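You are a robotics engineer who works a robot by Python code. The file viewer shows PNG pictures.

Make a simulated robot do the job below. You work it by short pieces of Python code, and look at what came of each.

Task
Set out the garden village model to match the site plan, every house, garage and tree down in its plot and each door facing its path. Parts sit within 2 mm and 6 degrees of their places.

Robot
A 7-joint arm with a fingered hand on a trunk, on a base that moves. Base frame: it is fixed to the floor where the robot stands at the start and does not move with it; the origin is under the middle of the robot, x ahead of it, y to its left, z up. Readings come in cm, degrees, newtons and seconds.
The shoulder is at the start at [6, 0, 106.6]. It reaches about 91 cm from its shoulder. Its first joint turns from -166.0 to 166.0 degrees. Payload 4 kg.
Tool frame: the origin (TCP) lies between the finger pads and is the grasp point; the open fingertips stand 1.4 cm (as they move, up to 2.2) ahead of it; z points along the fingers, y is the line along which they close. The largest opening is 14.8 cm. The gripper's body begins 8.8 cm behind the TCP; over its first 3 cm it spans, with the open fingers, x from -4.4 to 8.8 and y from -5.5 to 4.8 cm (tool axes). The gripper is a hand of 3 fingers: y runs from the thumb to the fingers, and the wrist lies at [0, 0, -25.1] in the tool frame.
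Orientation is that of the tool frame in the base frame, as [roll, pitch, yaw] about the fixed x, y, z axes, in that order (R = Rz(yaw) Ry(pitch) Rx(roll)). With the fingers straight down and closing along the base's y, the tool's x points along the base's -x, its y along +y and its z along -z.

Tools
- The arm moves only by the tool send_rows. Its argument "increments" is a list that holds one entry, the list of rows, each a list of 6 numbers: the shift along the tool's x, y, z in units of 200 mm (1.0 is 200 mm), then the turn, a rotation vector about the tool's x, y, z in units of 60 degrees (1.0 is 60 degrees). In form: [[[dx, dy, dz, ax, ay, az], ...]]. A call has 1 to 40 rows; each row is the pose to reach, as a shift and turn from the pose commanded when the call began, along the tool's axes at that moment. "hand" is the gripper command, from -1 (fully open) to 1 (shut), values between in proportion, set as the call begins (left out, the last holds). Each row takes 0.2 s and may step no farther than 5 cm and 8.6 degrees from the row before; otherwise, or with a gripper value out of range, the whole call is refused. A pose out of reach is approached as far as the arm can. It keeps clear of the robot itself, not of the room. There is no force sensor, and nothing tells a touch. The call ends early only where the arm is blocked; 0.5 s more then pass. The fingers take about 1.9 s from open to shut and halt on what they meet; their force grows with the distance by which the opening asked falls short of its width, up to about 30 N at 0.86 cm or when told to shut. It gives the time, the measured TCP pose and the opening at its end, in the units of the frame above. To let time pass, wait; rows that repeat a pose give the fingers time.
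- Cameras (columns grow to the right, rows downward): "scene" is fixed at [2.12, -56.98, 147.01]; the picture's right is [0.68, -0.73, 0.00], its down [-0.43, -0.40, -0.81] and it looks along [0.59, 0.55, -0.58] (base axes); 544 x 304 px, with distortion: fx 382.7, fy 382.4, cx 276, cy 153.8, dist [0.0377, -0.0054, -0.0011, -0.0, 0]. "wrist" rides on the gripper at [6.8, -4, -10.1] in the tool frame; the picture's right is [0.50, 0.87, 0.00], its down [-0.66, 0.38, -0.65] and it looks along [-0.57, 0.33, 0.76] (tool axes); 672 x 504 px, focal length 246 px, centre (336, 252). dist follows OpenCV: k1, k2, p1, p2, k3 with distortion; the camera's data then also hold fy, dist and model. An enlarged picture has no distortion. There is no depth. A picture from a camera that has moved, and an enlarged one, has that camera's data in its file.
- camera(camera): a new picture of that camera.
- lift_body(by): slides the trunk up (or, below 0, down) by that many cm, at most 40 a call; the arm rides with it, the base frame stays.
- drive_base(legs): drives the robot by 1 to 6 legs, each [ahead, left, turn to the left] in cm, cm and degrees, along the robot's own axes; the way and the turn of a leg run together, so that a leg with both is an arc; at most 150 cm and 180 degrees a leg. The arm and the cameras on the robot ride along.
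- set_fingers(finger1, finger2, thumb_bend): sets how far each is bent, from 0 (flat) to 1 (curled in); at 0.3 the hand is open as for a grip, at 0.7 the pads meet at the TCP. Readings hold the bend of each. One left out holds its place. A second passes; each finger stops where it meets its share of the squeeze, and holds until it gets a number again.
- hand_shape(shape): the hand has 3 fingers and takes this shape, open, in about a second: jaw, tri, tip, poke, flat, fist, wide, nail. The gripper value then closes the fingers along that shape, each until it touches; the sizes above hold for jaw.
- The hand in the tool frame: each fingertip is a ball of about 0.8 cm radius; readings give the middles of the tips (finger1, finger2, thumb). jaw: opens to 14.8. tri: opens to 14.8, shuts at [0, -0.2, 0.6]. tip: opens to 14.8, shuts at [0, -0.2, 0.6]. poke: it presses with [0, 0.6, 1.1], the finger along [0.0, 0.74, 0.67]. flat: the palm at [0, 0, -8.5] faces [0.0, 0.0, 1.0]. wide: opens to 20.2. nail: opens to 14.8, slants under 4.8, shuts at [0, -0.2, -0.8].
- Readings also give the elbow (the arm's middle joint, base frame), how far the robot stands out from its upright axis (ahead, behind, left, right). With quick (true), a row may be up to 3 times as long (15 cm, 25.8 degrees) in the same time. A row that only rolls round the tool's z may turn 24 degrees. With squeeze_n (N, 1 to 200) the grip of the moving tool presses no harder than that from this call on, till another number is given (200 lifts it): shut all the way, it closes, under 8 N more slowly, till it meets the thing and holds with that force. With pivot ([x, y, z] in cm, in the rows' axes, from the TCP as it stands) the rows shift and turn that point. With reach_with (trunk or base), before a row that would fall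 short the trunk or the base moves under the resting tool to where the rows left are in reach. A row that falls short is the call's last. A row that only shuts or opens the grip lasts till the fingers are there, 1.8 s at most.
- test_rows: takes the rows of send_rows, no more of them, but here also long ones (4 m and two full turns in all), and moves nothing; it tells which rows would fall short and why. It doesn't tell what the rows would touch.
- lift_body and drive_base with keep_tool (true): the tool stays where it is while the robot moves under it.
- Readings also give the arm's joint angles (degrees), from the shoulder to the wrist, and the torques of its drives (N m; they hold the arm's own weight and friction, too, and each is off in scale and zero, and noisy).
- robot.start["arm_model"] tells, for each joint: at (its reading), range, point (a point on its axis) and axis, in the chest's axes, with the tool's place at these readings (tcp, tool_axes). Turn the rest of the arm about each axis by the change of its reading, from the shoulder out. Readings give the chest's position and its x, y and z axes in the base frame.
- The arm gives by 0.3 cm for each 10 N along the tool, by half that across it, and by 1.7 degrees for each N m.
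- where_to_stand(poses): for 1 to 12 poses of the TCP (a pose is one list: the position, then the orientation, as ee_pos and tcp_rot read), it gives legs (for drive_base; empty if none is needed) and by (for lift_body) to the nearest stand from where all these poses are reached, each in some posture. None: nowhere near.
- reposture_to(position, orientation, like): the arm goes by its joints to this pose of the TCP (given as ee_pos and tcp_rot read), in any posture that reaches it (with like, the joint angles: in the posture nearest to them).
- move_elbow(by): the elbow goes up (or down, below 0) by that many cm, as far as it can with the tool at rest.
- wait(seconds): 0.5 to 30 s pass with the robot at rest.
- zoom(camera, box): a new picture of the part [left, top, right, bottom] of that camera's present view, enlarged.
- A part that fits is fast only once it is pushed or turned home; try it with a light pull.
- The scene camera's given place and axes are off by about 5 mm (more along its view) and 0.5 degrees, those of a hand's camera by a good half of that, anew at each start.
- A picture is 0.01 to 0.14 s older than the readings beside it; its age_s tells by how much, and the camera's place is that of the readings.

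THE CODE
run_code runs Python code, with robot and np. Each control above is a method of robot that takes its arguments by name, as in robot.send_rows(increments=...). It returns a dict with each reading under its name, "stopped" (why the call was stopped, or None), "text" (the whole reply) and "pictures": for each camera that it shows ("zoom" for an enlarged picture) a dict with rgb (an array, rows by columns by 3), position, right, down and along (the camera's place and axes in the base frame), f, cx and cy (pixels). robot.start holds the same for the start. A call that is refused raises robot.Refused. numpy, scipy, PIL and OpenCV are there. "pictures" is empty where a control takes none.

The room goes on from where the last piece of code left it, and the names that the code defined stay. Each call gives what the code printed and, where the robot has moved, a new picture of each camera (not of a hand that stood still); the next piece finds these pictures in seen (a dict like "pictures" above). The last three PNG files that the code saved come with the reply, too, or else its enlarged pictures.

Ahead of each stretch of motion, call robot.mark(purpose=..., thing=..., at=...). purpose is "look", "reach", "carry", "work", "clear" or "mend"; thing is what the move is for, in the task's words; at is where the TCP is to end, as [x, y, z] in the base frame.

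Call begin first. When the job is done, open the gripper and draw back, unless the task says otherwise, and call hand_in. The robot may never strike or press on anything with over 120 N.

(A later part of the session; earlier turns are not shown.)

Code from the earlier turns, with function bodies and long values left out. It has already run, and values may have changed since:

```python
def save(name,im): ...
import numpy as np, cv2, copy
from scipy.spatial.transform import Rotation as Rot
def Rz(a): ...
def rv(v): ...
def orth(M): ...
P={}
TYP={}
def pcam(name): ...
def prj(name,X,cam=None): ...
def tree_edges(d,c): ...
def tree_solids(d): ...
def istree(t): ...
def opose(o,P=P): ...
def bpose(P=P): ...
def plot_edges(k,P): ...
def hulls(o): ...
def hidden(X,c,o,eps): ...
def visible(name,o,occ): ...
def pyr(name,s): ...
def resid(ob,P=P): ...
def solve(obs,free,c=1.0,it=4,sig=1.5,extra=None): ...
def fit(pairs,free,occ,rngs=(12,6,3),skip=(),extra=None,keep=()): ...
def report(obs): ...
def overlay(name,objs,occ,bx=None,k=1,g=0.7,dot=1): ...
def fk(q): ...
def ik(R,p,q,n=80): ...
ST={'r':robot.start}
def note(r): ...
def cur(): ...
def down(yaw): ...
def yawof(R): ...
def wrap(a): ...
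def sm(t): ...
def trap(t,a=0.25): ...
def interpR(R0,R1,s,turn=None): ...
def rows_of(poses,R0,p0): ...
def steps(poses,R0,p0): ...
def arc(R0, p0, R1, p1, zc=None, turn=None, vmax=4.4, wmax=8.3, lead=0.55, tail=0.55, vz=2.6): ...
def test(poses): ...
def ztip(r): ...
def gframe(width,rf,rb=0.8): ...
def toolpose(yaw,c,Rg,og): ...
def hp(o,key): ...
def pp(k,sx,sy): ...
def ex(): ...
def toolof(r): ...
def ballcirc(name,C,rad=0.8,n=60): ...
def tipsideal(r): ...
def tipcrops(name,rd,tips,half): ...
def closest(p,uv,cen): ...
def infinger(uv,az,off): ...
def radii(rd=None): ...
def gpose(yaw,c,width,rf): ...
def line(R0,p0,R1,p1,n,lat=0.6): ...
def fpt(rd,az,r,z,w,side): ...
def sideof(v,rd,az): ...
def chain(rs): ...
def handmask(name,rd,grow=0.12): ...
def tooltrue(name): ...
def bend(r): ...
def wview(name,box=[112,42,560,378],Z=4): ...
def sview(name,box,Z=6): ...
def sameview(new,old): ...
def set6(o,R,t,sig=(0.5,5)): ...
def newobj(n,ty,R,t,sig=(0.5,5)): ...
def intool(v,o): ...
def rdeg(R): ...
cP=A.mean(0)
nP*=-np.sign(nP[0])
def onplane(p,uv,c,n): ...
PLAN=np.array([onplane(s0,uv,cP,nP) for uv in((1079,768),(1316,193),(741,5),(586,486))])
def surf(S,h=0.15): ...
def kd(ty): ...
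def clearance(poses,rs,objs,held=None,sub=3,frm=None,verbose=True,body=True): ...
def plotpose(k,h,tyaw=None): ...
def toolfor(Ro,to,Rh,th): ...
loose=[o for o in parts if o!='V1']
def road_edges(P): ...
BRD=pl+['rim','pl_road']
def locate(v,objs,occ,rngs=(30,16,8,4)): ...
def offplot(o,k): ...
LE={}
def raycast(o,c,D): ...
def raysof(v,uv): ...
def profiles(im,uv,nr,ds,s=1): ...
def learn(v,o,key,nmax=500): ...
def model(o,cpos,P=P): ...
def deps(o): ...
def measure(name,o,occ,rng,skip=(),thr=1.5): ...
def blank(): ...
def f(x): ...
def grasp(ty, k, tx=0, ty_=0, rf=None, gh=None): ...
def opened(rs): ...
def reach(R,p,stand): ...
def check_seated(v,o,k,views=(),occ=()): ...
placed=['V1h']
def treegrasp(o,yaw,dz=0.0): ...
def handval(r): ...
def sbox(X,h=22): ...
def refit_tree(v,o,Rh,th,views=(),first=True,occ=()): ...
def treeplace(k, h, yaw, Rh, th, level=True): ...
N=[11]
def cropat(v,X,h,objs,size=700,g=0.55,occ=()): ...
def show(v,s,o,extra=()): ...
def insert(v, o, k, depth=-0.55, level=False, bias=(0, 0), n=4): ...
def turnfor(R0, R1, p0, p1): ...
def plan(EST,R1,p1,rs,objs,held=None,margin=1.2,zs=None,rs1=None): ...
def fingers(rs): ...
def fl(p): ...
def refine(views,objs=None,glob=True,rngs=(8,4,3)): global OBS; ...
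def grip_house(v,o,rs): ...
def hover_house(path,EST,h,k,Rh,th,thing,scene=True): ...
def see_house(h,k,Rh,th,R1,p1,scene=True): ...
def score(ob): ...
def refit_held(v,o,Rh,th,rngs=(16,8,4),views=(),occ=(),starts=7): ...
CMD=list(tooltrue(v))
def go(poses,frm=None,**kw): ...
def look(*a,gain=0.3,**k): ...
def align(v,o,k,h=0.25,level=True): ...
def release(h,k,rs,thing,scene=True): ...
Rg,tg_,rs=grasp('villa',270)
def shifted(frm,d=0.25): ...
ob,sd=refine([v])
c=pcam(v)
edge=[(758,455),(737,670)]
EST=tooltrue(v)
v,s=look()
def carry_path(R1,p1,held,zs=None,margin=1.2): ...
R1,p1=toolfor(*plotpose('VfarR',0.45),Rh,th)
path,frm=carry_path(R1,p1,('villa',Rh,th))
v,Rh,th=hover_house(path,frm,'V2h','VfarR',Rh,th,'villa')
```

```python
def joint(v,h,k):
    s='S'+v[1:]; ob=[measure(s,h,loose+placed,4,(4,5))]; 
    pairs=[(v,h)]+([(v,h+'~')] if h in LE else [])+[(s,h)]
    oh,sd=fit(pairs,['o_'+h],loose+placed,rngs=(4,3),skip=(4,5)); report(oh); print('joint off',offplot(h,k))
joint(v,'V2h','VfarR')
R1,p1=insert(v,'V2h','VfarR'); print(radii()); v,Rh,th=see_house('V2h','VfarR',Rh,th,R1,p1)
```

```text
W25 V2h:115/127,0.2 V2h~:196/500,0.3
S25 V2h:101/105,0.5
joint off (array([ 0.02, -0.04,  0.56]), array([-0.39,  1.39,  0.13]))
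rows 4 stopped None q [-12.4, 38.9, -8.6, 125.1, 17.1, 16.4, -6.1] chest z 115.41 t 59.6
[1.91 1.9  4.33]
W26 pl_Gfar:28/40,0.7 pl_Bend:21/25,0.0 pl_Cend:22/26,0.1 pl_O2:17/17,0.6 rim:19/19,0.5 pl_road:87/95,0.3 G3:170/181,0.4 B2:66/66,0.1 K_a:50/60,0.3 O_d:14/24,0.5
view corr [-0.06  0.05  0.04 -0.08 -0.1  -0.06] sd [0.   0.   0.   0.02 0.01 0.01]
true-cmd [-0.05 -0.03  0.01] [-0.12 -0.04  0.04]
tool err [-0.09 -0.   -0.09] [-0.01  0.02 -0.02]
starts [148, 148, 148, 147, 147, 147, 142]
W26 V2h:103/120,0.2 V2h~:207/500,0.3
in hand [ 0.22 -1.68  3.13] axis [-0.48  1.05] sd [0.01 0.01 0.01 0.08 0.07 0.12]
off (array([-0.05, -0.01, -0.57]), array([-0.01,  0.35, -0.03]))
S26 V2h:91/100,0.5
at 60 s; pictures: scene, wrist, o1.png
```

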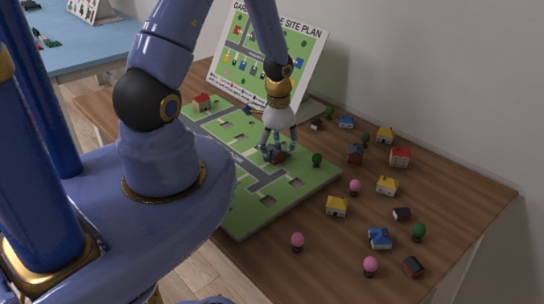

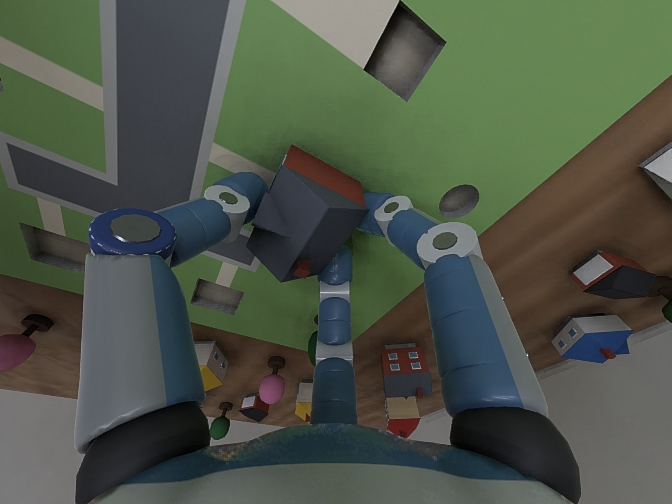

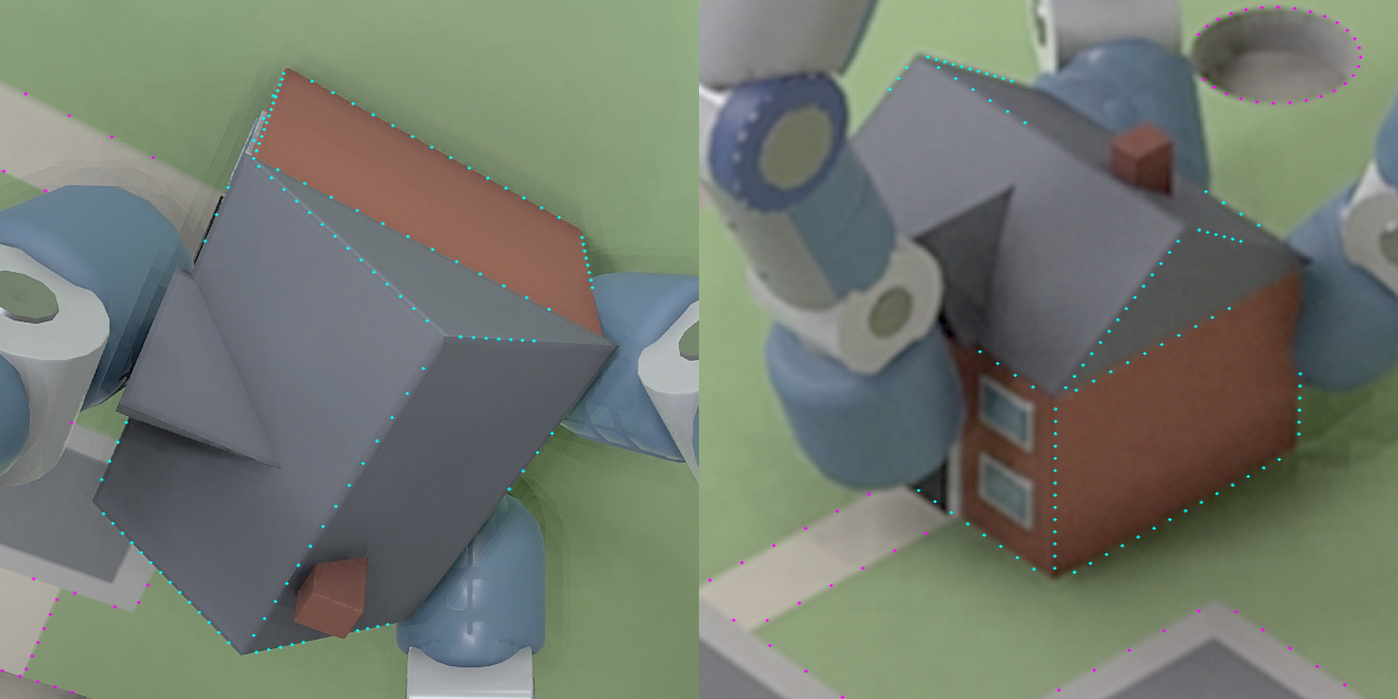

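```python
SH=np.array(ST['r']['chest position'])+[6,0,0]
def column(R,p,rs,objs,h=3.2): 
    c=clearance([(R,p+[0,0,z]) for z in np.linspace(h,0,5)],rs,objs,sub=1,verbose=False); return {a:b[0] for a,b in c.items() if a!='table' and b[0]<1.6}
others=[q for q in loose if q!='G3']
for k,txs,tys in((0,(0,-6),(0,)),(180,(0,4),(0,8,-8)),(90,(0,-3),(0,8,-8)),(270,(0,),(0,8,-8))):
    for tx in txs:
        for ty in tys:
            a,b,rs_=grasp('garage',k,tx,ty); R,p=toolfor(*opose('G3'),a,b); R2,p2=toolfor(*plotpose('Gfar',-0.55),a,b)
            print(k,tx,ty,'lean',(-R[:2,2]).round(2),column(R,p,opened(rs_),others),'| place',column(R2,p2,opened(rs_),placed+['V2h']))
for yaw in(40,60,80,100,120,140,160,180):
    for lean in((0,0),(6,-6)):
        R=rv([lean[0],lean[1],0])@down(yaw); R,p=treegrasp('O_d',R); print('O_d',yaw,lean,'reach %.1f'%reach(R,p,SH),column(R,p,[2.9]*3,[q for q in loose if q!='O_d'],4))
blank()
```

```text
0 0 0 lean [-0. -0.] {'plan': 0.05} | place {'V2h': 0.03, 'board': 0.49}
0 -6 0 lean [ 0.01 -0.1 ] {'plan': 1.2} | place {'V2h': -0.43, 'board': 0.24}
180 0 0 lean [-0. -0.] {'plan': -0.21} | place {'board': 0.49, 'V2h': 0.93}
180 0 8 lean [-0.14 -0.02] {'plan': -0.4} | place {'board': 0.18, 'V2h': 1.02}
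180 0 -8 lean [0.14 0.02] {'plan': -0.32, 'B2': 1.53} | place {'board': 0.18, 'V2h': 0.9}
180 4 0 lean [ 0.01 -0.07] {'plan': 0.16} | place {'board': 0.3, 'V2h': 0.78}
180 4 8 lean [-0.13 -0.09] {'plan': 0.3} | place {'board': -0.01, 'V2h': 0.9}
180 4 -8 lean [ 0.15 -0.05] {'plan': 0.05, 'B2': 1.2} | place {'board': -0.01, 'V2h': 0.76}
90 0 0 lean [-0. -0.] {'plan': 1.25, 'O_d': 1.56} | place {'board': 0.48, 'V2h': 0.98}
90 0 8 lean [-0.02  0.14] {'plan': 0.67} | place {'board': 0.19, 'V2h': 1.33}
90 0 -8 lean [ 0.02 -0.14] {'O_d': 1.54} | place {'board': 0.19, 'V2h': 0.61}
90 -3 0 lean [0.05 0.01] {'plan': 1.19, 'O_d': 1.38} | place {'board': 0.4, 'V2h': 0.98}
90 -3 8 lean [0.03 0.14] {'plan': 0.48, 'O_d': 1.43} | place {'board': 0.34, 'V2h': 1.36}
90 -3 -8 lean [ 0.07 -0.13] {'O_d': 1.36} | place {'board': 0.34, 'V2h': 0.57}
270 0 0 lean [-0. -0.] {'plan': 0.15} | place {'board': 0.48}
270 0 8 lean [ 0.02 -0.14] {'B2': 1.2, 'plan': 1.54} | place {'board': 0.19, 'V2h': 1.45}
270 0 -8 lean [-0.02  0.14] {'plan': -1.36} | place {'board': 0.19}
O_d 40 (0, 0) reach 66.6 {'plan': 0.27, 'B2': 0.94}
O_d 40 (6, -6) reach 63.7 {'plan': -0.1, 'B2': 0.64}
O_d 60 (0, 0) reach 66.6 {'plan': -0.5, 'B2': 0.49}
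O_d 60 (6, -6) reach 63.7 {'plan': -1.79, 'B2': 0.25}
O_d 80 (0, 0) reach 66.6 {'plan': -2.09, 'B2': 0.56}
O_d 80 (6, -6) reach 63.7 {'plan': -1.97, 'B2': 0.38, 'G3': 1.39}
O_d 100 (0, 0) reach 66.6 {'plan': -2.03, 'B2': 1.31, 'G3': 1.59}
O_d 100 (6, -6) reach 63.7 {'plan': -1.1, 'G3': 1.16, 'B2': 1.23}
O_d 120 (0, 0) reach 66.6 {'plan': -0.48}
O_d 120 (6, -6) reach 63.7 {'plan': 0.89}
O_d 140 (0, 0) reach 66.6 {'plan': 0.18}
O_d 140 (6, -6) reach 63.7 {'plan': 0.84}
O_d 160 (0, 0) reach 66.6 {'plan': 0.27, 'B2': 0.94}
O_d 160 (6, -6) reach 63.7 {'B2': 0.64, 'plan': 1.05}
O_d 180 (0, 0) reach 66.6 {'plan': 0.44, 'B2': 0.49}
O_d 180 (6, -6) reach 63.7 {'B2': 0.25}
at 60 s; pictures: none, as the robot has not moved
```

```python
v=release('V2h','VfarR',[3.3,3.3,5.2],'villa')
for yaw in(115,122,130,138):
    for lean in((6,-6),(9,-4),(10,-7)):
        R=rv([lean[0],lean[1],0])@down(yaw); R,p=treegrasp('O_d',R); print('O_d',yaw,lean,'reach %.1f'%reach(R,p,SH),column(R,p,[2.9]*3,[q for q in loose if q!='O_d'],4.5))
```

```text
fingers [2.88 2.89 5.28] [0.69 0.7  0.42] t 60.9
W27 pl_Gfar:30/40,0.9 pl_Bend:32/36,0.1 pl_Cend:15/19,0.1 pl_O2:14/14,0.6 rim:17/17,0.4 pl_road:81/92,0.4 G3:174/181,0.3 B2:59/59,0.2 K_a:31/36,0.2 O_d:16/24,0.3
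view corr [ 0.01 -0.06  0.02 -0.03  0.04 -0.02] sd [0.   0.   0.   0.02 0.01 0.01]
true-cmd [-0.01 -0.   -0.06] [-0.09 -0.03  0.05]
starts [172, 172, 171, 171]
W27 V2h:126/141,0.2 V2h~:218/500,0.3
in hand [ 0.2  -1.71  3.07] axis [-0.49  0.77] sd [0.01 0.01 0.01 0.07 0.07 0.11]
SEATED? VfarR (array([-0.06, -0.01, -0.58]), array([0.  , 0.07, 0.05]))
O_d 115 (6, -6) reach 63.7 {'plan': 0.28}
O_d 115 (9, -4) reach 64.5 {'plan': 0.57}
O_d 115 (10, -7) reach 63.2 {'plan': 0.95, 'G3': 1.54}
O_d 122 (6, -6) reach 63.7 {'plan': 0.75}
O_d 122 (9, -4) reach 64.5 {'plan': 1.42}
O_d 122 (10, -7) reach 63.2 {'plan': 1.48}
O_d 130 (6, -6) reach 63.7 {'plan': 0.7}
O_d 130 (9, -4) reach 64.5 {'plan': 1.36}
O_d 130 (10, -7) reach 63.2 {'plan': 1.47}
O_d 138 (6, -6) reach 63.7 {'plan': 0.78}
O_d 138 (9, -4) reach 64.5 {'plan': 1.39}
O_d 138 (10, -7) reach 63.2 {'plan': 1.28}
at 61 s; pictures: scene, wrist, o1.png
```

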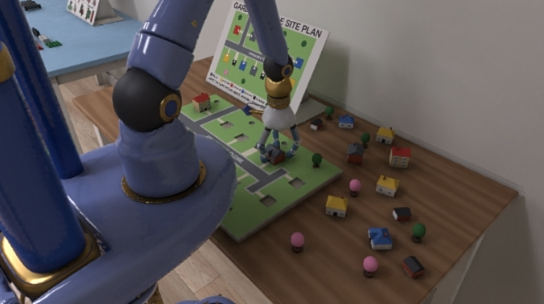

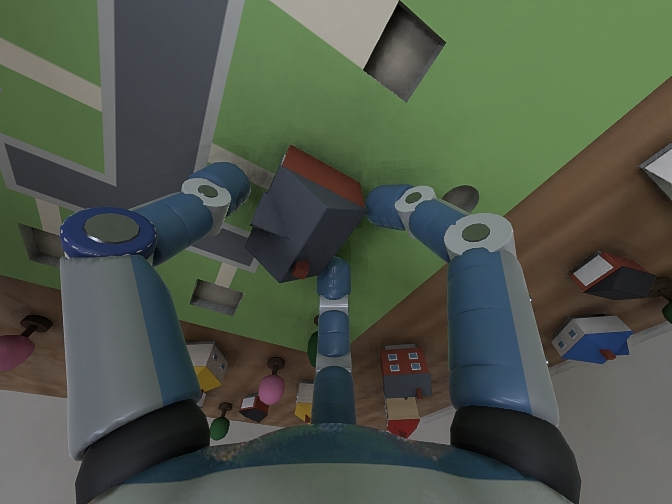

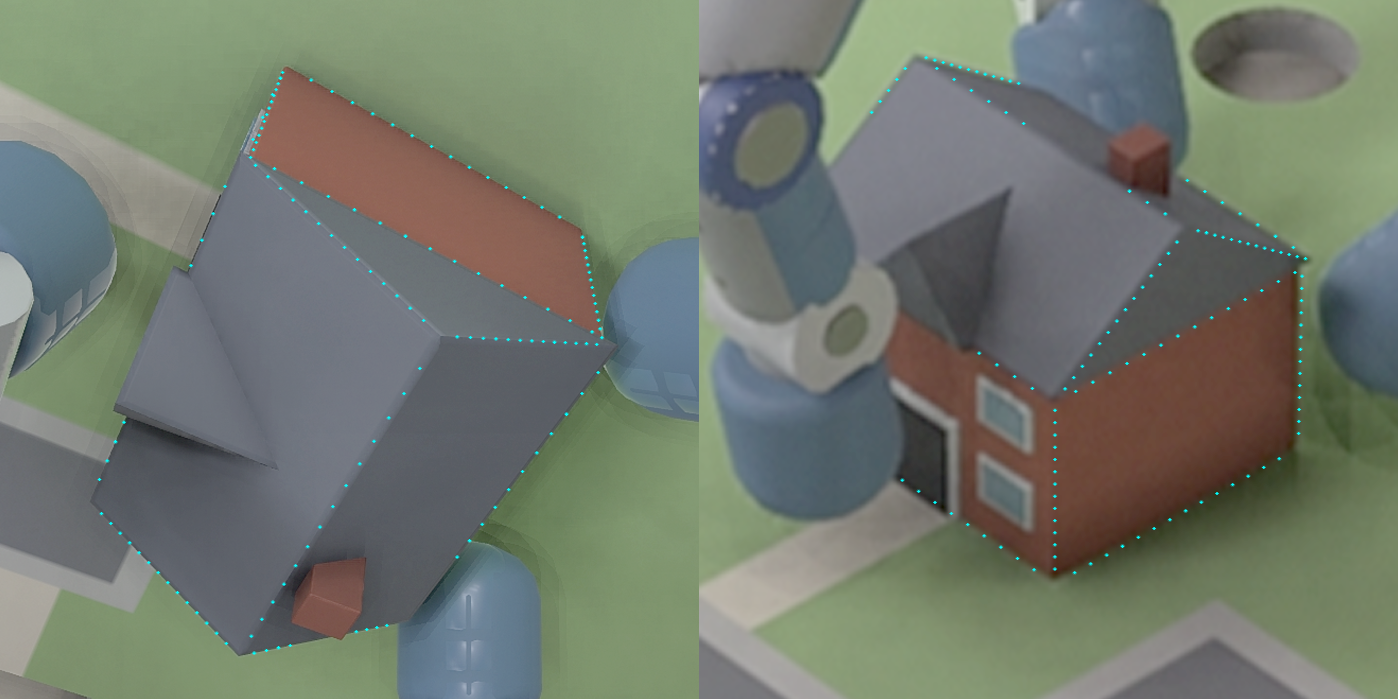

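```python
R1,p1=treegrasp('O_d',rv([9,-6,0])@down(130)); ph=p1-R1@[0,0,5.3]; frm=tuple(CMD)
path=plan(shifted(frm,0.12),R1,ph,[3.3,3.3,5.3],loose+placed,zs=(1,2,3.5),margin=1.2); print(test(path))
```

```text
plan: worst -1.27 dz 1 lead 0.45 tail 0.35 rows 13 turn 45 j7~-50 [4.2 6.7] {'plan': (-0.07, 9), 'V2h': (0.37, 0), 'board': (1.65, 0)} reach 62.7
every row is in reach
fingertips at the last pose, as now bent (base frame): [[96.0, 8.5, 89.0], [99.1, 4.8, 88.7], [92.4, 2.4, 87.8]]
at 61 s; pictures: scene, wrist
```

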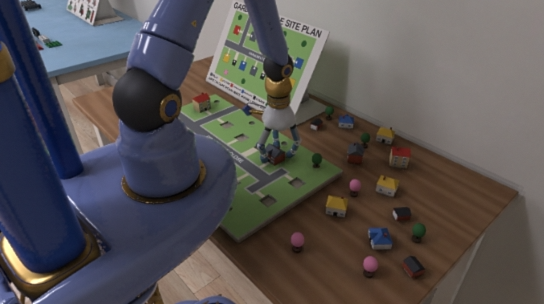

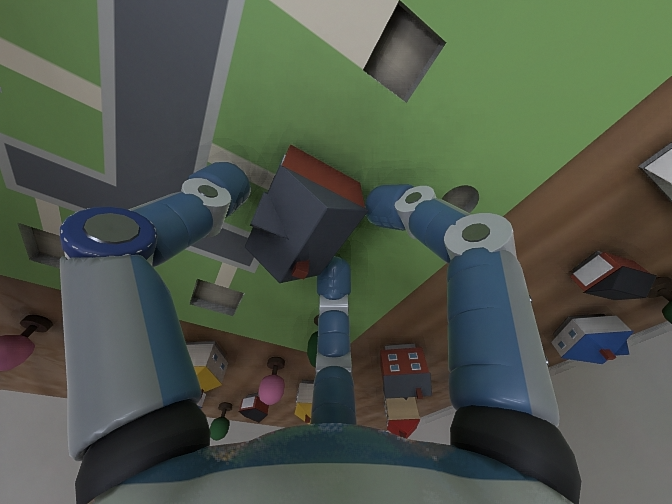

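```python
_arc=arc; BOW=[None]
def arc(R0,p0,R1,p1,**k):
    pa=_arc(R0,p0,R1,p1,**k)
    if BOW[0] is None: return pa
    vec,g=BOW[0]; d=(p1-p0)[:2]
    return [(R,p+np.r_[vec,0]*np.sin(np.pi*np.clip((p-p0)[:2]@d/(d@d),0,1)**g)) for R,p in pa]
BOW[0]=((0,-4),2.0)
path=plan(shifted(frm,0.12),R1,ph,[3.3,3.3,5.3],loose+placed,zs=(1,2,3.5),margin=1.5); BOW[0]=None
c=clearance(path,[3.3,3.3,5.3],loose+placed,frm=frm); assert c.get('plan',(9,))[0]>1.2 and steps(path,*frm)[0]<5
robot.mark(purpose='reach',thing='oak tree',at=fl(p1))
r=go(path,frm=frm); print(radii())
v,s=look(); print('tool err',tooltrue(v)[1]-ph,rdeg(tooltrue(v)[0]@R1.T)); save('o1.png',overlay(v,BRD+loose+placed,loose+placed,k=0.5))
```

```text
plan: worst -0.16 dz 1 lead 0.6 tail 0.35 rows 13 turn 45 j7~-50 [4.4 7. ] {'V2h': (0.37, 0), 'plan': (1.2, 10), 'board': (1.68, 0)} reach 62.7
clear {'V2h': (0.37, 0), 'plan': (1.2, 10), 'board': (1.53, 0)}
Traceback (most recent call last):
  File "code69", line 10, in <module>
    c=clearance(path,[3.3,3.3,5.3],loose+placed,frm=frm); assert c.get('plan',(9,))[0]>1.2 and steps(path,*frm)[0]<5
                                                                 ^^^^^^^^^^^^^^^^^^^^^^^^^^^^^^^^^^^^^^^^^^^^^^^^^^^
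AssertionError
at 61 s; pictures: none, as the robot has not moved
```

```python
BOW[0]=((0,-4),3.0)
path=plan(shifted(frm,0.12),R1,ph,[3.3,3.3,5.3],loose+placed,zs=(1,2,3.5),margin=1.5); BOW[0]=None
c=clearance(path,[3.3,3.3,5.3],loose+placed,frm=frm); assert c.get('plan',(9,))[0]>1.2 and steps(path,*frm)[0]<5
robot.mark(purpose='reach',thing='oak tree',at=fl(p1))
r=go(path,frm=frm); print(radii())
v,s=look(); print('tool err',tooltrue(v)[1]-ph,rdeg(tooltrue(v)[0]@R1.T)); save('o1.png',overlay(v,BRD+loose+placed,loose+placed,k=0.5))
```

```text
plan: worst -0.06 dz 1 lead 0.45 tail 0.35 rows 13 turn 45 j7~-50 [4.3 6.7] {'V2h': (0.37, 0), 'plan': (1.32, 11), 'board': (1.65, 0)} reach 62.7
clear {'V2h': (0.36, 1), 'plan': (1.32, 11), 'board': (1.5, 0)}
rows 13 stopped None q [-0.7, 66.4, 2.9, 51.1, 7.3, 56.5, -42.3] chest z 115.38 t 64.0
[3.38 3.28 5.28]
W28 G3:61/104,1.0 B2:99/109,0.4 O_c:63/83,0.5 O_d:65/83,0.5
view corr [ 0.16 -0.03  0.09  0.12  0.2  -0.01] sd [0.02 0.02 0.02 0.05 0.08 0.01]
true-cmd [-0.03 -0.1   0.06] [0.02 0.31 0.02]
tool err [-0.03 -0.1   0.06] [0.02 0.31 0.02]
at 64 s; pictures: scene, wrist, o1.png
```

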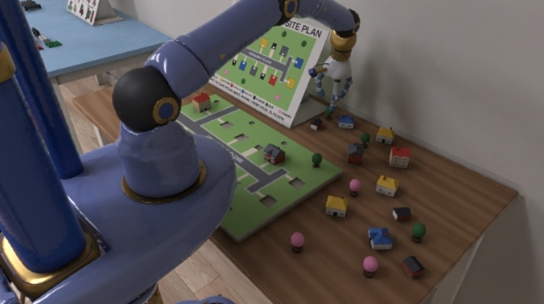

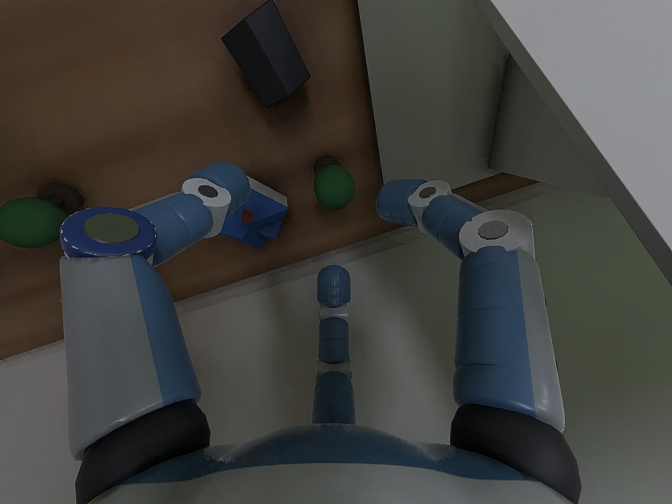

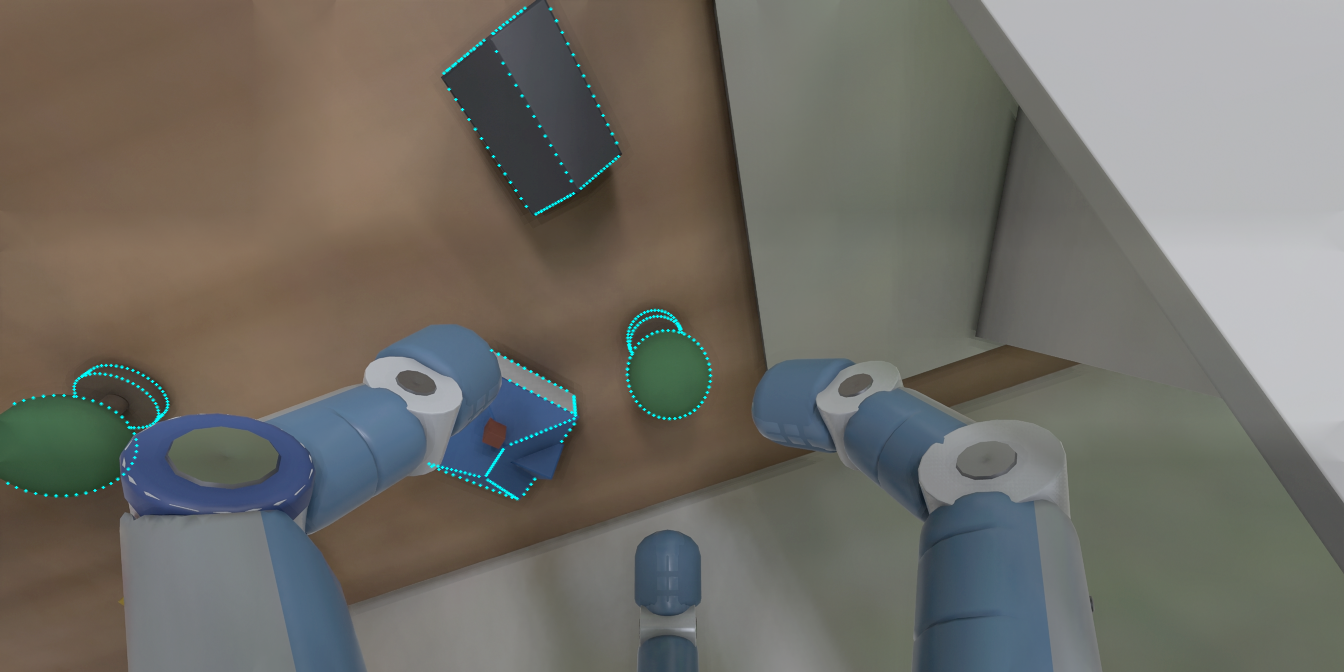

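```python
ob,sd=refine([v]); report(ob); print(P['cam_wrist'],sd['cam_wrist'],P['zt'],sd['zt'])
def treegrasp(o,yaw,dz=0.0):
    Ro,to=opose(o); R=down(yaw) if np.isscalar(yaw) else yaw; return R,to+[0,0,P['d_'+TYP[o]][2]+dz]-R@[0,0.13,0.72]
EST=tooltrue(v); R1,p1=treegrasp('O_d',R1); path=[(R1,EST[1]+(p1-EST[1])*sm(t)) for t in np.linspace(0,1,7)[1:]]
clearance(path,radii(),loose+placed,frm=EST); clearance(path,[3.0]*3,loose+placed,frm=EST)
r=go(path,frm=EST,hand=handval(3.0)); print(radii())
v,s=look(scene=opose('O_d')[1]+[0,0,2]); print('tool err',tooltrue(v)[1]-p1,'crown in tool',intool(v,'O_d')[1]+intool(v,'O_d')[0]@[0,0,3.12]); show(v,s,'O_d')
```

```text
W28 G3:73/106,1.0 B2:100/112,0.2 O_c:63/83,0.5 O_d:69/83,0.4
[ 0.15 -0.11  0.44  0.24  0.19  0.31] [0.04 0.18 0.21 0.04 0.06 0.07] [80.09] [0.27]
clear {'O_d': (1.06, 5), 'G3': (1.4, 5), 'plan': (1.42, 0), 'table': (1.57, 5), 'B2': (1.7, 5)}
clear {'O_d': (0.79, 5), 'plan': (1.52, 0), 'table': (1.9, 5)}
rows 6 stopped None q [-1.6, 73.9, 3.0, 45.7, 7.1, 54.4, -41.8] chest z 115.38 t 65.5
[2.99 2.88 2.98]
W29 G3:48/83,0.7 B2:44/47,0.5 C2:30/35,0.5 O_d:67/80,0.4
view corr [-0.01  0.03 -0.04  0.07  0.38 -0.01] sd [0.02 0.01 0.01 0.03 0.08 0.01]
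true-cmd [-0.02  0.03  0.02] [-0.14  0.52  0.  ]
tool err [0.05 0.1  0.  ] crown in tool [-0.05  0.02  0.71]
at 66 s; pictures: scene, wrist, o1.png
```

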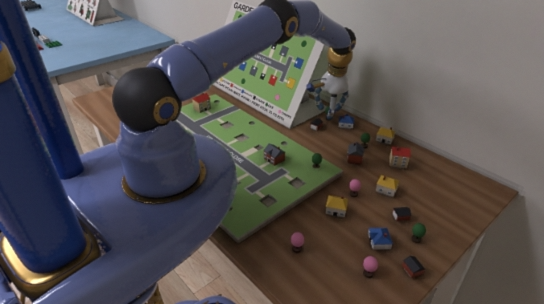

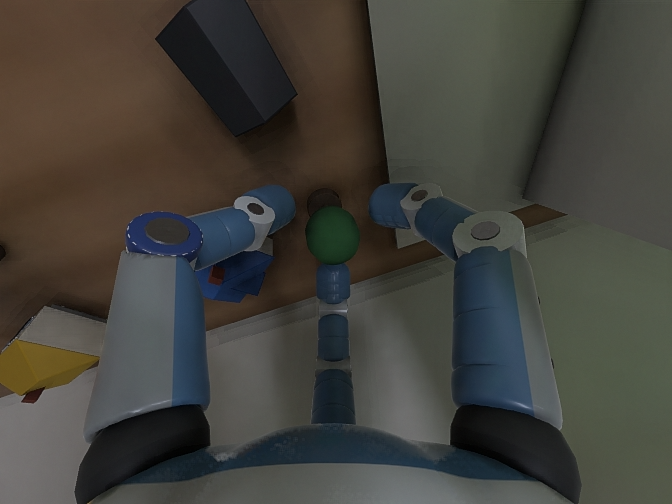

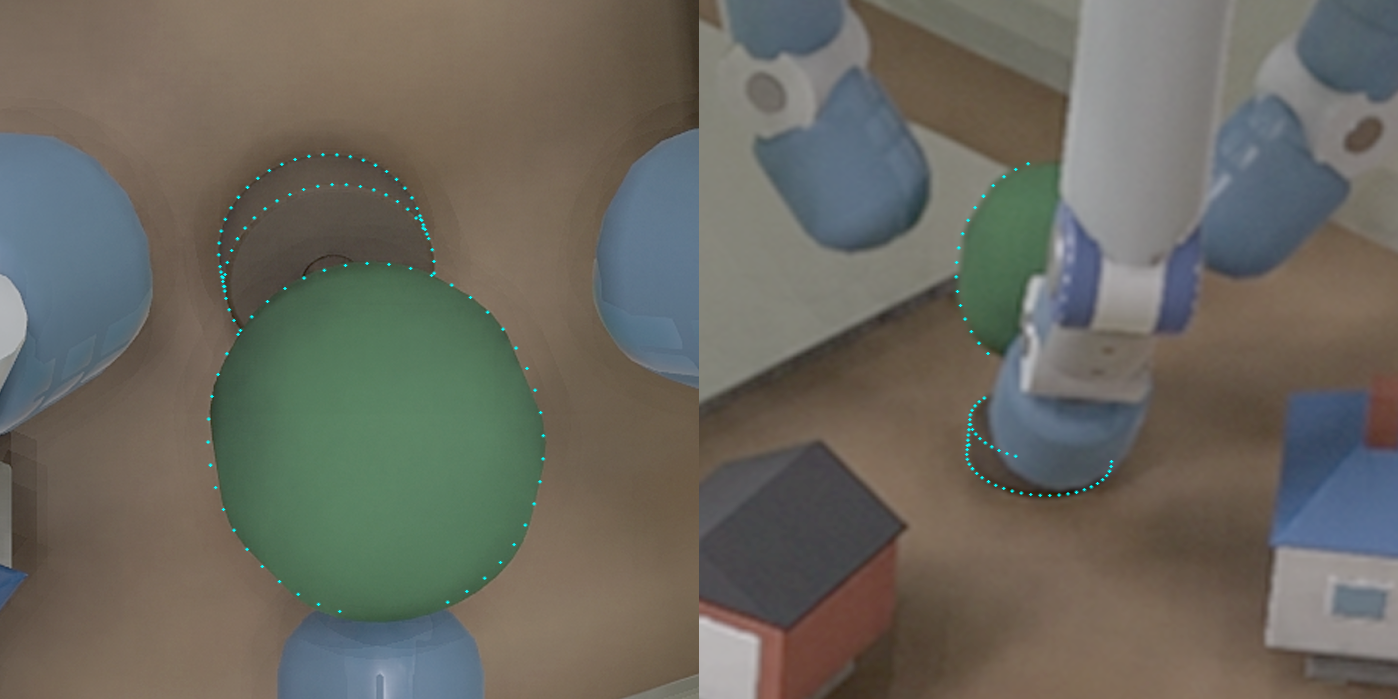

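```python
def grip_tree(v,o,sq=6,scene=True):
    h=o+'h'; TYP[h]=TYP[o]; Rh,th=intool(v,o)
    r=note(robot.send_rows(increments=[[[0,0,0,0,0,0]]],hand=1,squeeze_n=sq)); print(r['clock'],radii())
    N[0]+=1; w='W%d'%N[0]; wview(w,[280,170,392,272],Z=6); sameview(w,v); handmask(w,r,0.0); s=()
    if scene: s=('S%d'%N[0],); sview(s[0],sbox(opose(o)[1]+[0,0,2])); handmask(s[0],r,0.0)
    Rh,th,oh=refit_tree(w,h,Rh,th,views=s); loose.remove(o); show(w,s,h); return w,Rh,th
w,Rh,th=grip_tree(v,'O_d'); Rg0=CMD[0].copy()
for yaw in(130,140,150,160,170):
    R,p=treeplace('O1',-0.55,Rz(yaw-yawof(Rg0))@Rg0,Rh,th); print(yaw,'reach %.1f'%reach(R,p,SH),column(R,p,[2.9]*3,loose+placed,4))
```

```text
66.8 [2.1  1.97 1.85]
W30 O_dh:67/76,0.7
S30 O_dh:78/82,0.3
in hand [-0.11 -0.36  3.8 ] axis [3.23 9.73] sd [0.01 0.   0.02 0.01 0.18 0.29]
130 reach 57.3 {'T1h': -0.02, 'board': 1.39}
140 reach 57.6 {'T1h': 0.85, 'board': 1.39}
150 reach 58.1 {'board': 1.39}
160 reach 58.7 {'T1h': 1.07, 'board': 1.39}
170 reach 59.4 {'T1h': 0.49, 'board': 1.39}
at 67 s; pictures: scene, wrist, o1.png
```

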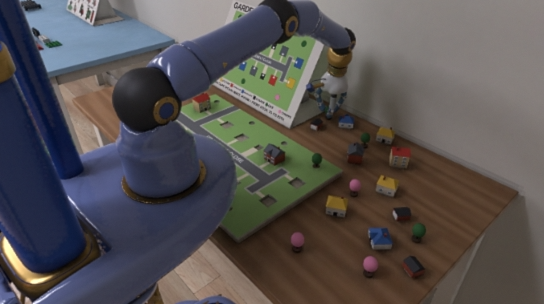

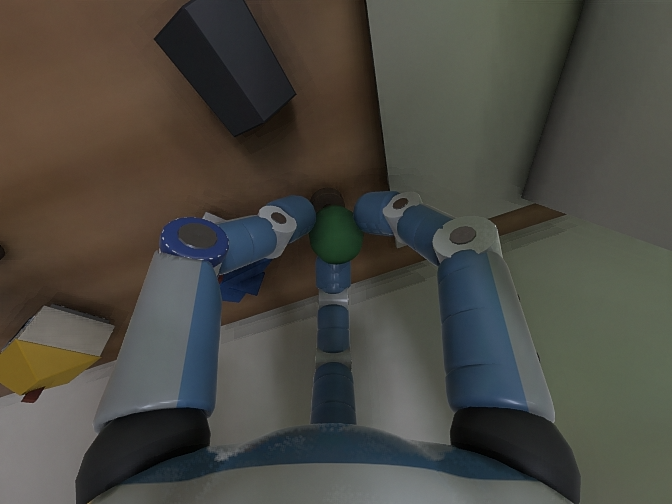

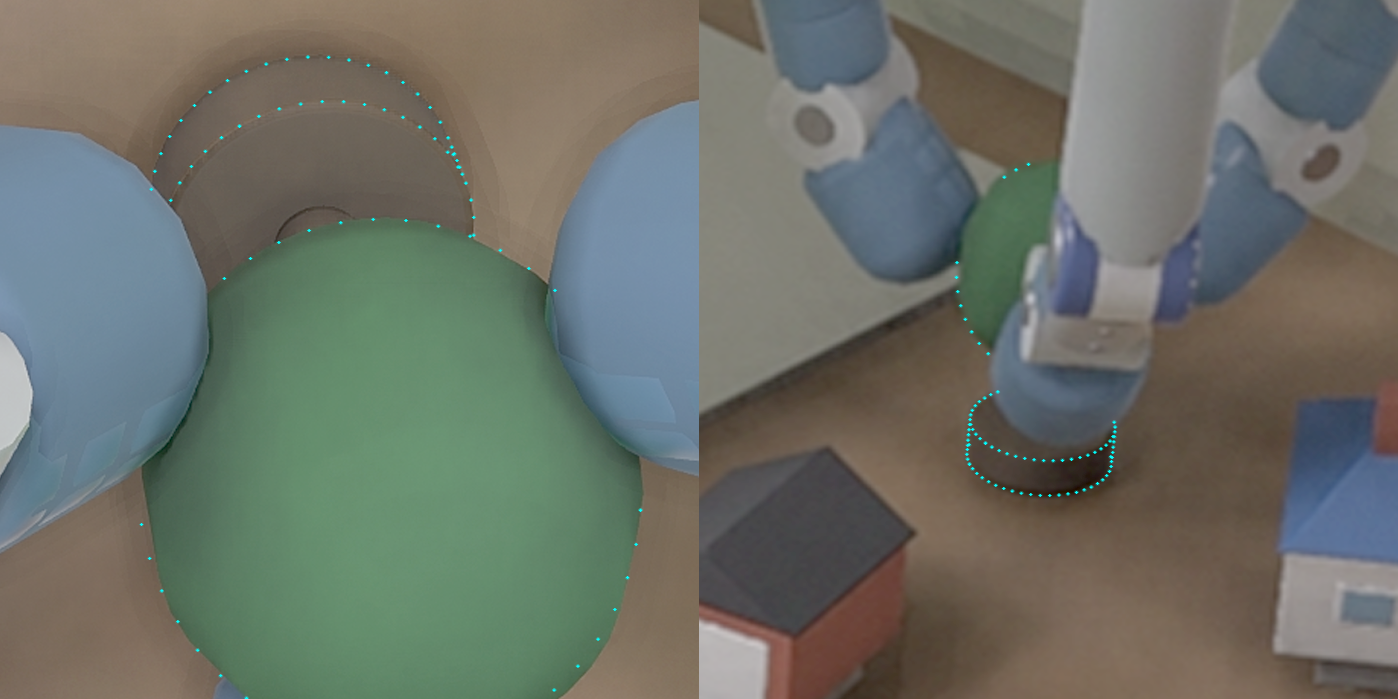

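```python
from scipy.special import comb
CTRL=[None]; _arc2=arc
def arc(R0,p0,R1,p1,**k):
    if CTRL[0] is None: return _arc2(R0,p0,R1,p1,**k)
    C=np.array([p0[:2]]+list(CTRL[0])+[p1[:2]],float); n=len(C)-1; t=np.linspace(0,1,200)[:,None]
    B=sum(comb(n,i)*t**i*(1-t)**(n-i)*C[i] for i in range(n+1)); L=np.r_[0,np.cumsum(np.linalg.norm(np.diff(B,axis=0),axis=1))]
    pa=_arc(R0,np.r_[0,0,p0[2]],R1,np.r_[L[-1],0,p1[2]],**k)
    return [(R,np.r_[np.interp(p[0],L,B[:,0]),np.interp(p[0],L,B[:,1]),p[2]]) for R,p in pa]
R1,p1=treeplace('O1',0.45,Rz(152-yawof(Rg0))@Rg0,Rh,th)
CTRL[0]=[(86,-3),(72,0),(76,20)]; path,frm=carry_path(R1,p1,('oak',Rh,th),zs=(4,5,6.5)); CTRL[0]=None
print(np.array([p for _,p in path])); c=clearance(path,radii(),loose+placed,('oak',Rh,th),frm=frm)
```

```text
plan: worst 0.35 dz 4 lead 0.45 tail 0.35 rows 19 turn 22 j7~-28 [4.3 1.7] {'table*': (0.4, 0), 'board*': (0.9, 18), 'plan': (1.32, 3), 'T1h': (1.99, 18)} reach 58.0
[[96.82  6.55 84.7 ]
 [96.82  6.55 86.58]
 [96.36  6.14 88.7 ]
 [94.73  4.9  90.25]
 [91.72  3.18 90.56]
 [87.58  1.97 90.56]
 [83.3   2.42 90.56]
 [79.82  4.94 90.56]
 [77.71  8.71 90.56]
 [76.6  12.91 90.56]
 [76.11 17.22 90.56]
 [75.98 21.56 90.56]
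 [76.06 25.91 90.56]
 [76.27 30.24 90.56]
 [76.53 34.57 90.56]
 [76.73 38.05 90.56]
 [76.83 40.1  89.48]
 [76.86 40.73 87.58]
 [76.86 40.73 86.56]
 [76.86 40.73 86.24]
 [76.86 40.73 86.11]]
clear {'table*': (0.26, 0), 'board*': (0.45, 20), 'plan': (1.32, 3), 'T1h': (1.83, 20)}
at 67 s; pictures: none, as the robot has not moved
```

```python
def see_tree(h,k,Rh,th,R1,p1,scene=True,first=True):
    newobj(h,TYP[h],R1@Rh,R1@th+p1)
    v,s=look(scene=plotpose(k,2)[1] if scene else None,occ=[h],rngs=(40,24,12,6,4)); print('tool err',tooltrue(v)[1]-p1,rdeg(tooltrue(v)[0]@R1.T))
    Rh,th,oh=refit_tree(v,h,Rh,th,views=s,occ=loose+placed,first=first); a,b=offplot(h,k); print('off',a,'tilt',b[:2]); show(v,s,h,BRD); return v,Rh,th
def hover_tree(path,frm,h,k,Rh,th,thing,scene=True):
    R1,p1=path[-1]; robot.mark(purpose='carry',thing=thing,at=fl(p1)); go(path,frm=frm); print(radii())
    return see_tree(h,k,Rh,th,R1,p1,scene)
v,Rh,th=hover_tree(path,frm,'O_dh','O1',Rh,th,'oak tree')
```

```text
rows 21 stopped None q [-35.9, 60.1, 5.6, 70.8, 3.4, 41.4, -26.1] chest z 115.45 t 71.5
[2.03 1.89 1.77]
W31 pl_O1:12/12,0.2 rim:15/15,0.1 pl_road:34/43,0.4
view corr [-0.15  0.05  0.01 -0.02 -0.02  0.03] sd [0.03 0.03 0.01 0.09 0.12 0.05]
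true-cmd [-0.12 -0.04  0.08] [ 0.21  0.05 -0.11]
tool err [-0.12 -0.04  0.08] [ 0.21  0.05 -0.11]
W31 O_dh:60/76,0.3
S31 O_dh:80/85,0.4
in hand [-0.03 -0.2   3.85] axis [0.66 7.89] sd [0.01 0.01 0.02 0.01 0.32 0.53]
off [-0.13  0.16  0.52] tilt [3.29 0.98]
at 72 s; pictures: scene, wrist, o1.png
```

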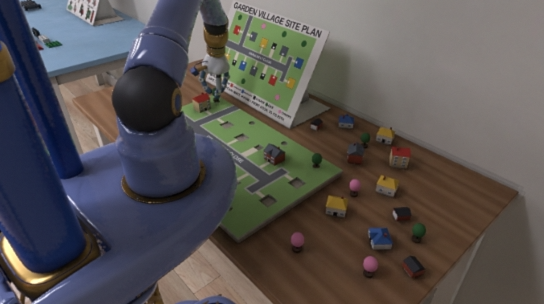

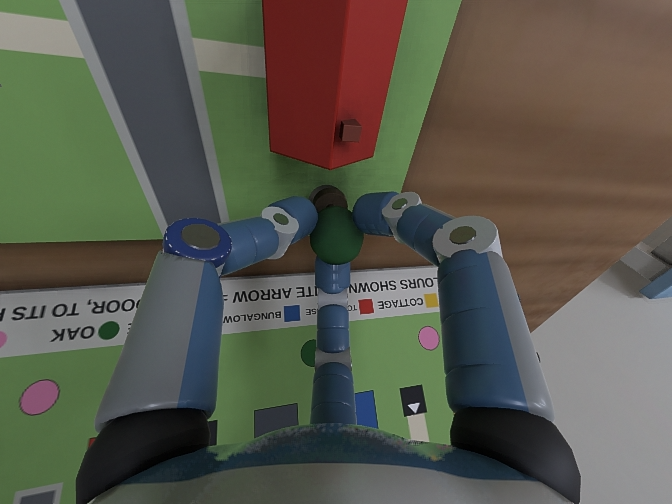

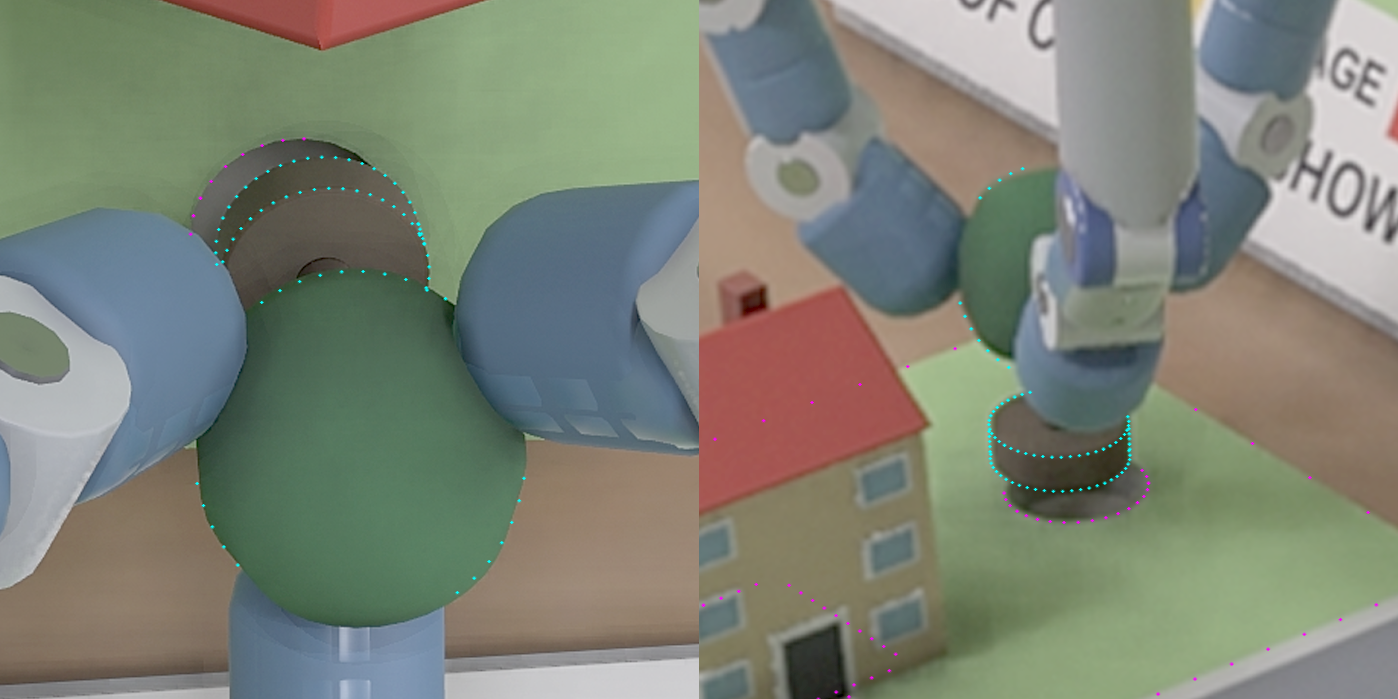

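```python
def align(v,o,k,h=0.2,level=True):
    EST=tooltrue(v); Rh,th=intool(v,o); Rp,tp=plotpose(k,h); R1=EST[0]
    if level: R1=toolfor(Rp,tp,Rh,th)[0] if not istree(TYP[o]) else Rot.from_rotvec(np.cross(EST[0]@Rh[:,2],[0,0,1])).as_matrix()@EST[0]
    p1=tp-R1@th; t0=opose(o)[1]; path=[]
    for s_,z in((0.45,0.0),(0.92,0.1),(1,0.55),(1,1)):
        R=interpR(EST[0],R1,s_); c=t0+(tp-t0)*[s_,s_,z]; path.append((R,c-R@th))
    go(path,frm=EST); return R1,p1
R1,p1=align(v,'O_dh','O1'); v,Rh,th=see_tree('O_dh','O1',Rh,th,R1,p1,first=False)
```

```text
rows 4 stopped None q [-39.2, 61.0, 2.6, 69.3, 1.4, 42.7, -23.0] chest z 115.45 t 72.6
W32 rim:16/16,0.1 pl_road:33/45,0.4
view corr [-0.18  0.04  0.   -0.02 -0.07  0.03] sd [0.03 0.03 0.01 0.09 0.13 0.05]
true-cmd [-0.1  -0.02 -0.05] [-0.15 -0.2  -0.03]
tool err [-0.01  0.   -0.11] [-0.3  -0.23  0.05]
W32 O_dh:64/84,0.5
S32 O_dh:85/87,0.5
in hand [ 0.06 -0.24  3.89] axis [-1.64 10.  ] sd [0.01 0.01 0.02 0.01 0.31 0.49]
off [-0.09 -0.02  0.05] tilt [-0.69  2.97]
at 73 s; pictures: scene, wrist, o1.png
```

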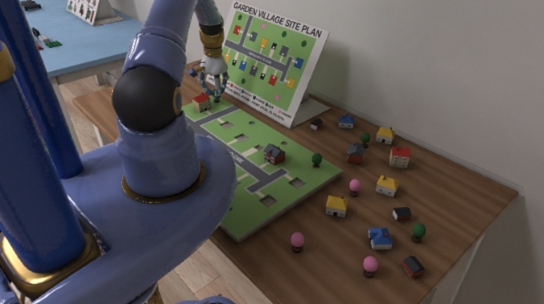

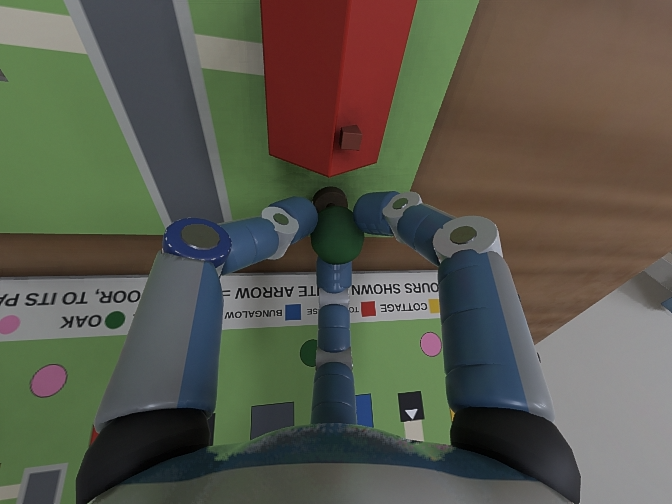

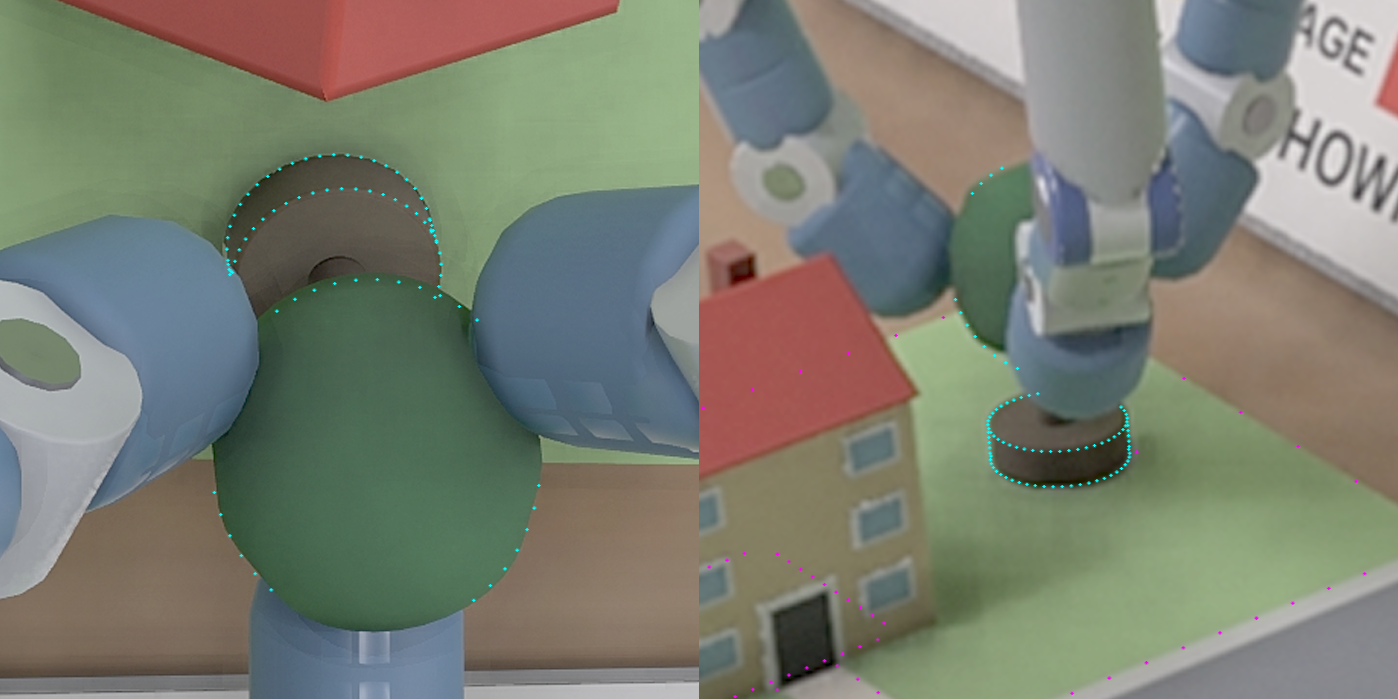

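```python
print(radii())
R1,p1=insert(v,'O_dh','O1',depth=-0.5); print(radii()); v,Rh,th=see_tree('O_dh','O1',Rh,th,R1,p1,first=False)
```

```text
[2.03 1.96 1.75]
rows 4 stopped None q [-39.0, 61.8, 2.6, 68.7, 1.4, 42.4, -23.2] chest z 115.45 t 73.6
[2.06 2.07 1.75]
W33 rim:14/14,0.2 pl_road:31/41,0.4
view corr [-0.08  0.07  0.04 -0.06 -0.18  0.05] sd [0.03 0.03 0.01 0.1  0.13 0.05]
true-cmd [ 0.02 -0.08 -0.05] [-0.03 -0.17  0.04]
tool err [ 0.08 -0.07 -0.02] [ 0.07 -0.03  0.07]
W33 O_dh:42/51,0.3
S33 O_dh:43/54,0.6
in hand [ 0.05 -0.22  3.94] axis [-1.31  8.73] sd [0.02 0.01 0.02 0.01 0.38 0.5 ]
off [ 0.1  -0.03 -0.56] tilt [0.22 1.88]
at 74 s; pictures: scene, wrist, o1.png
```

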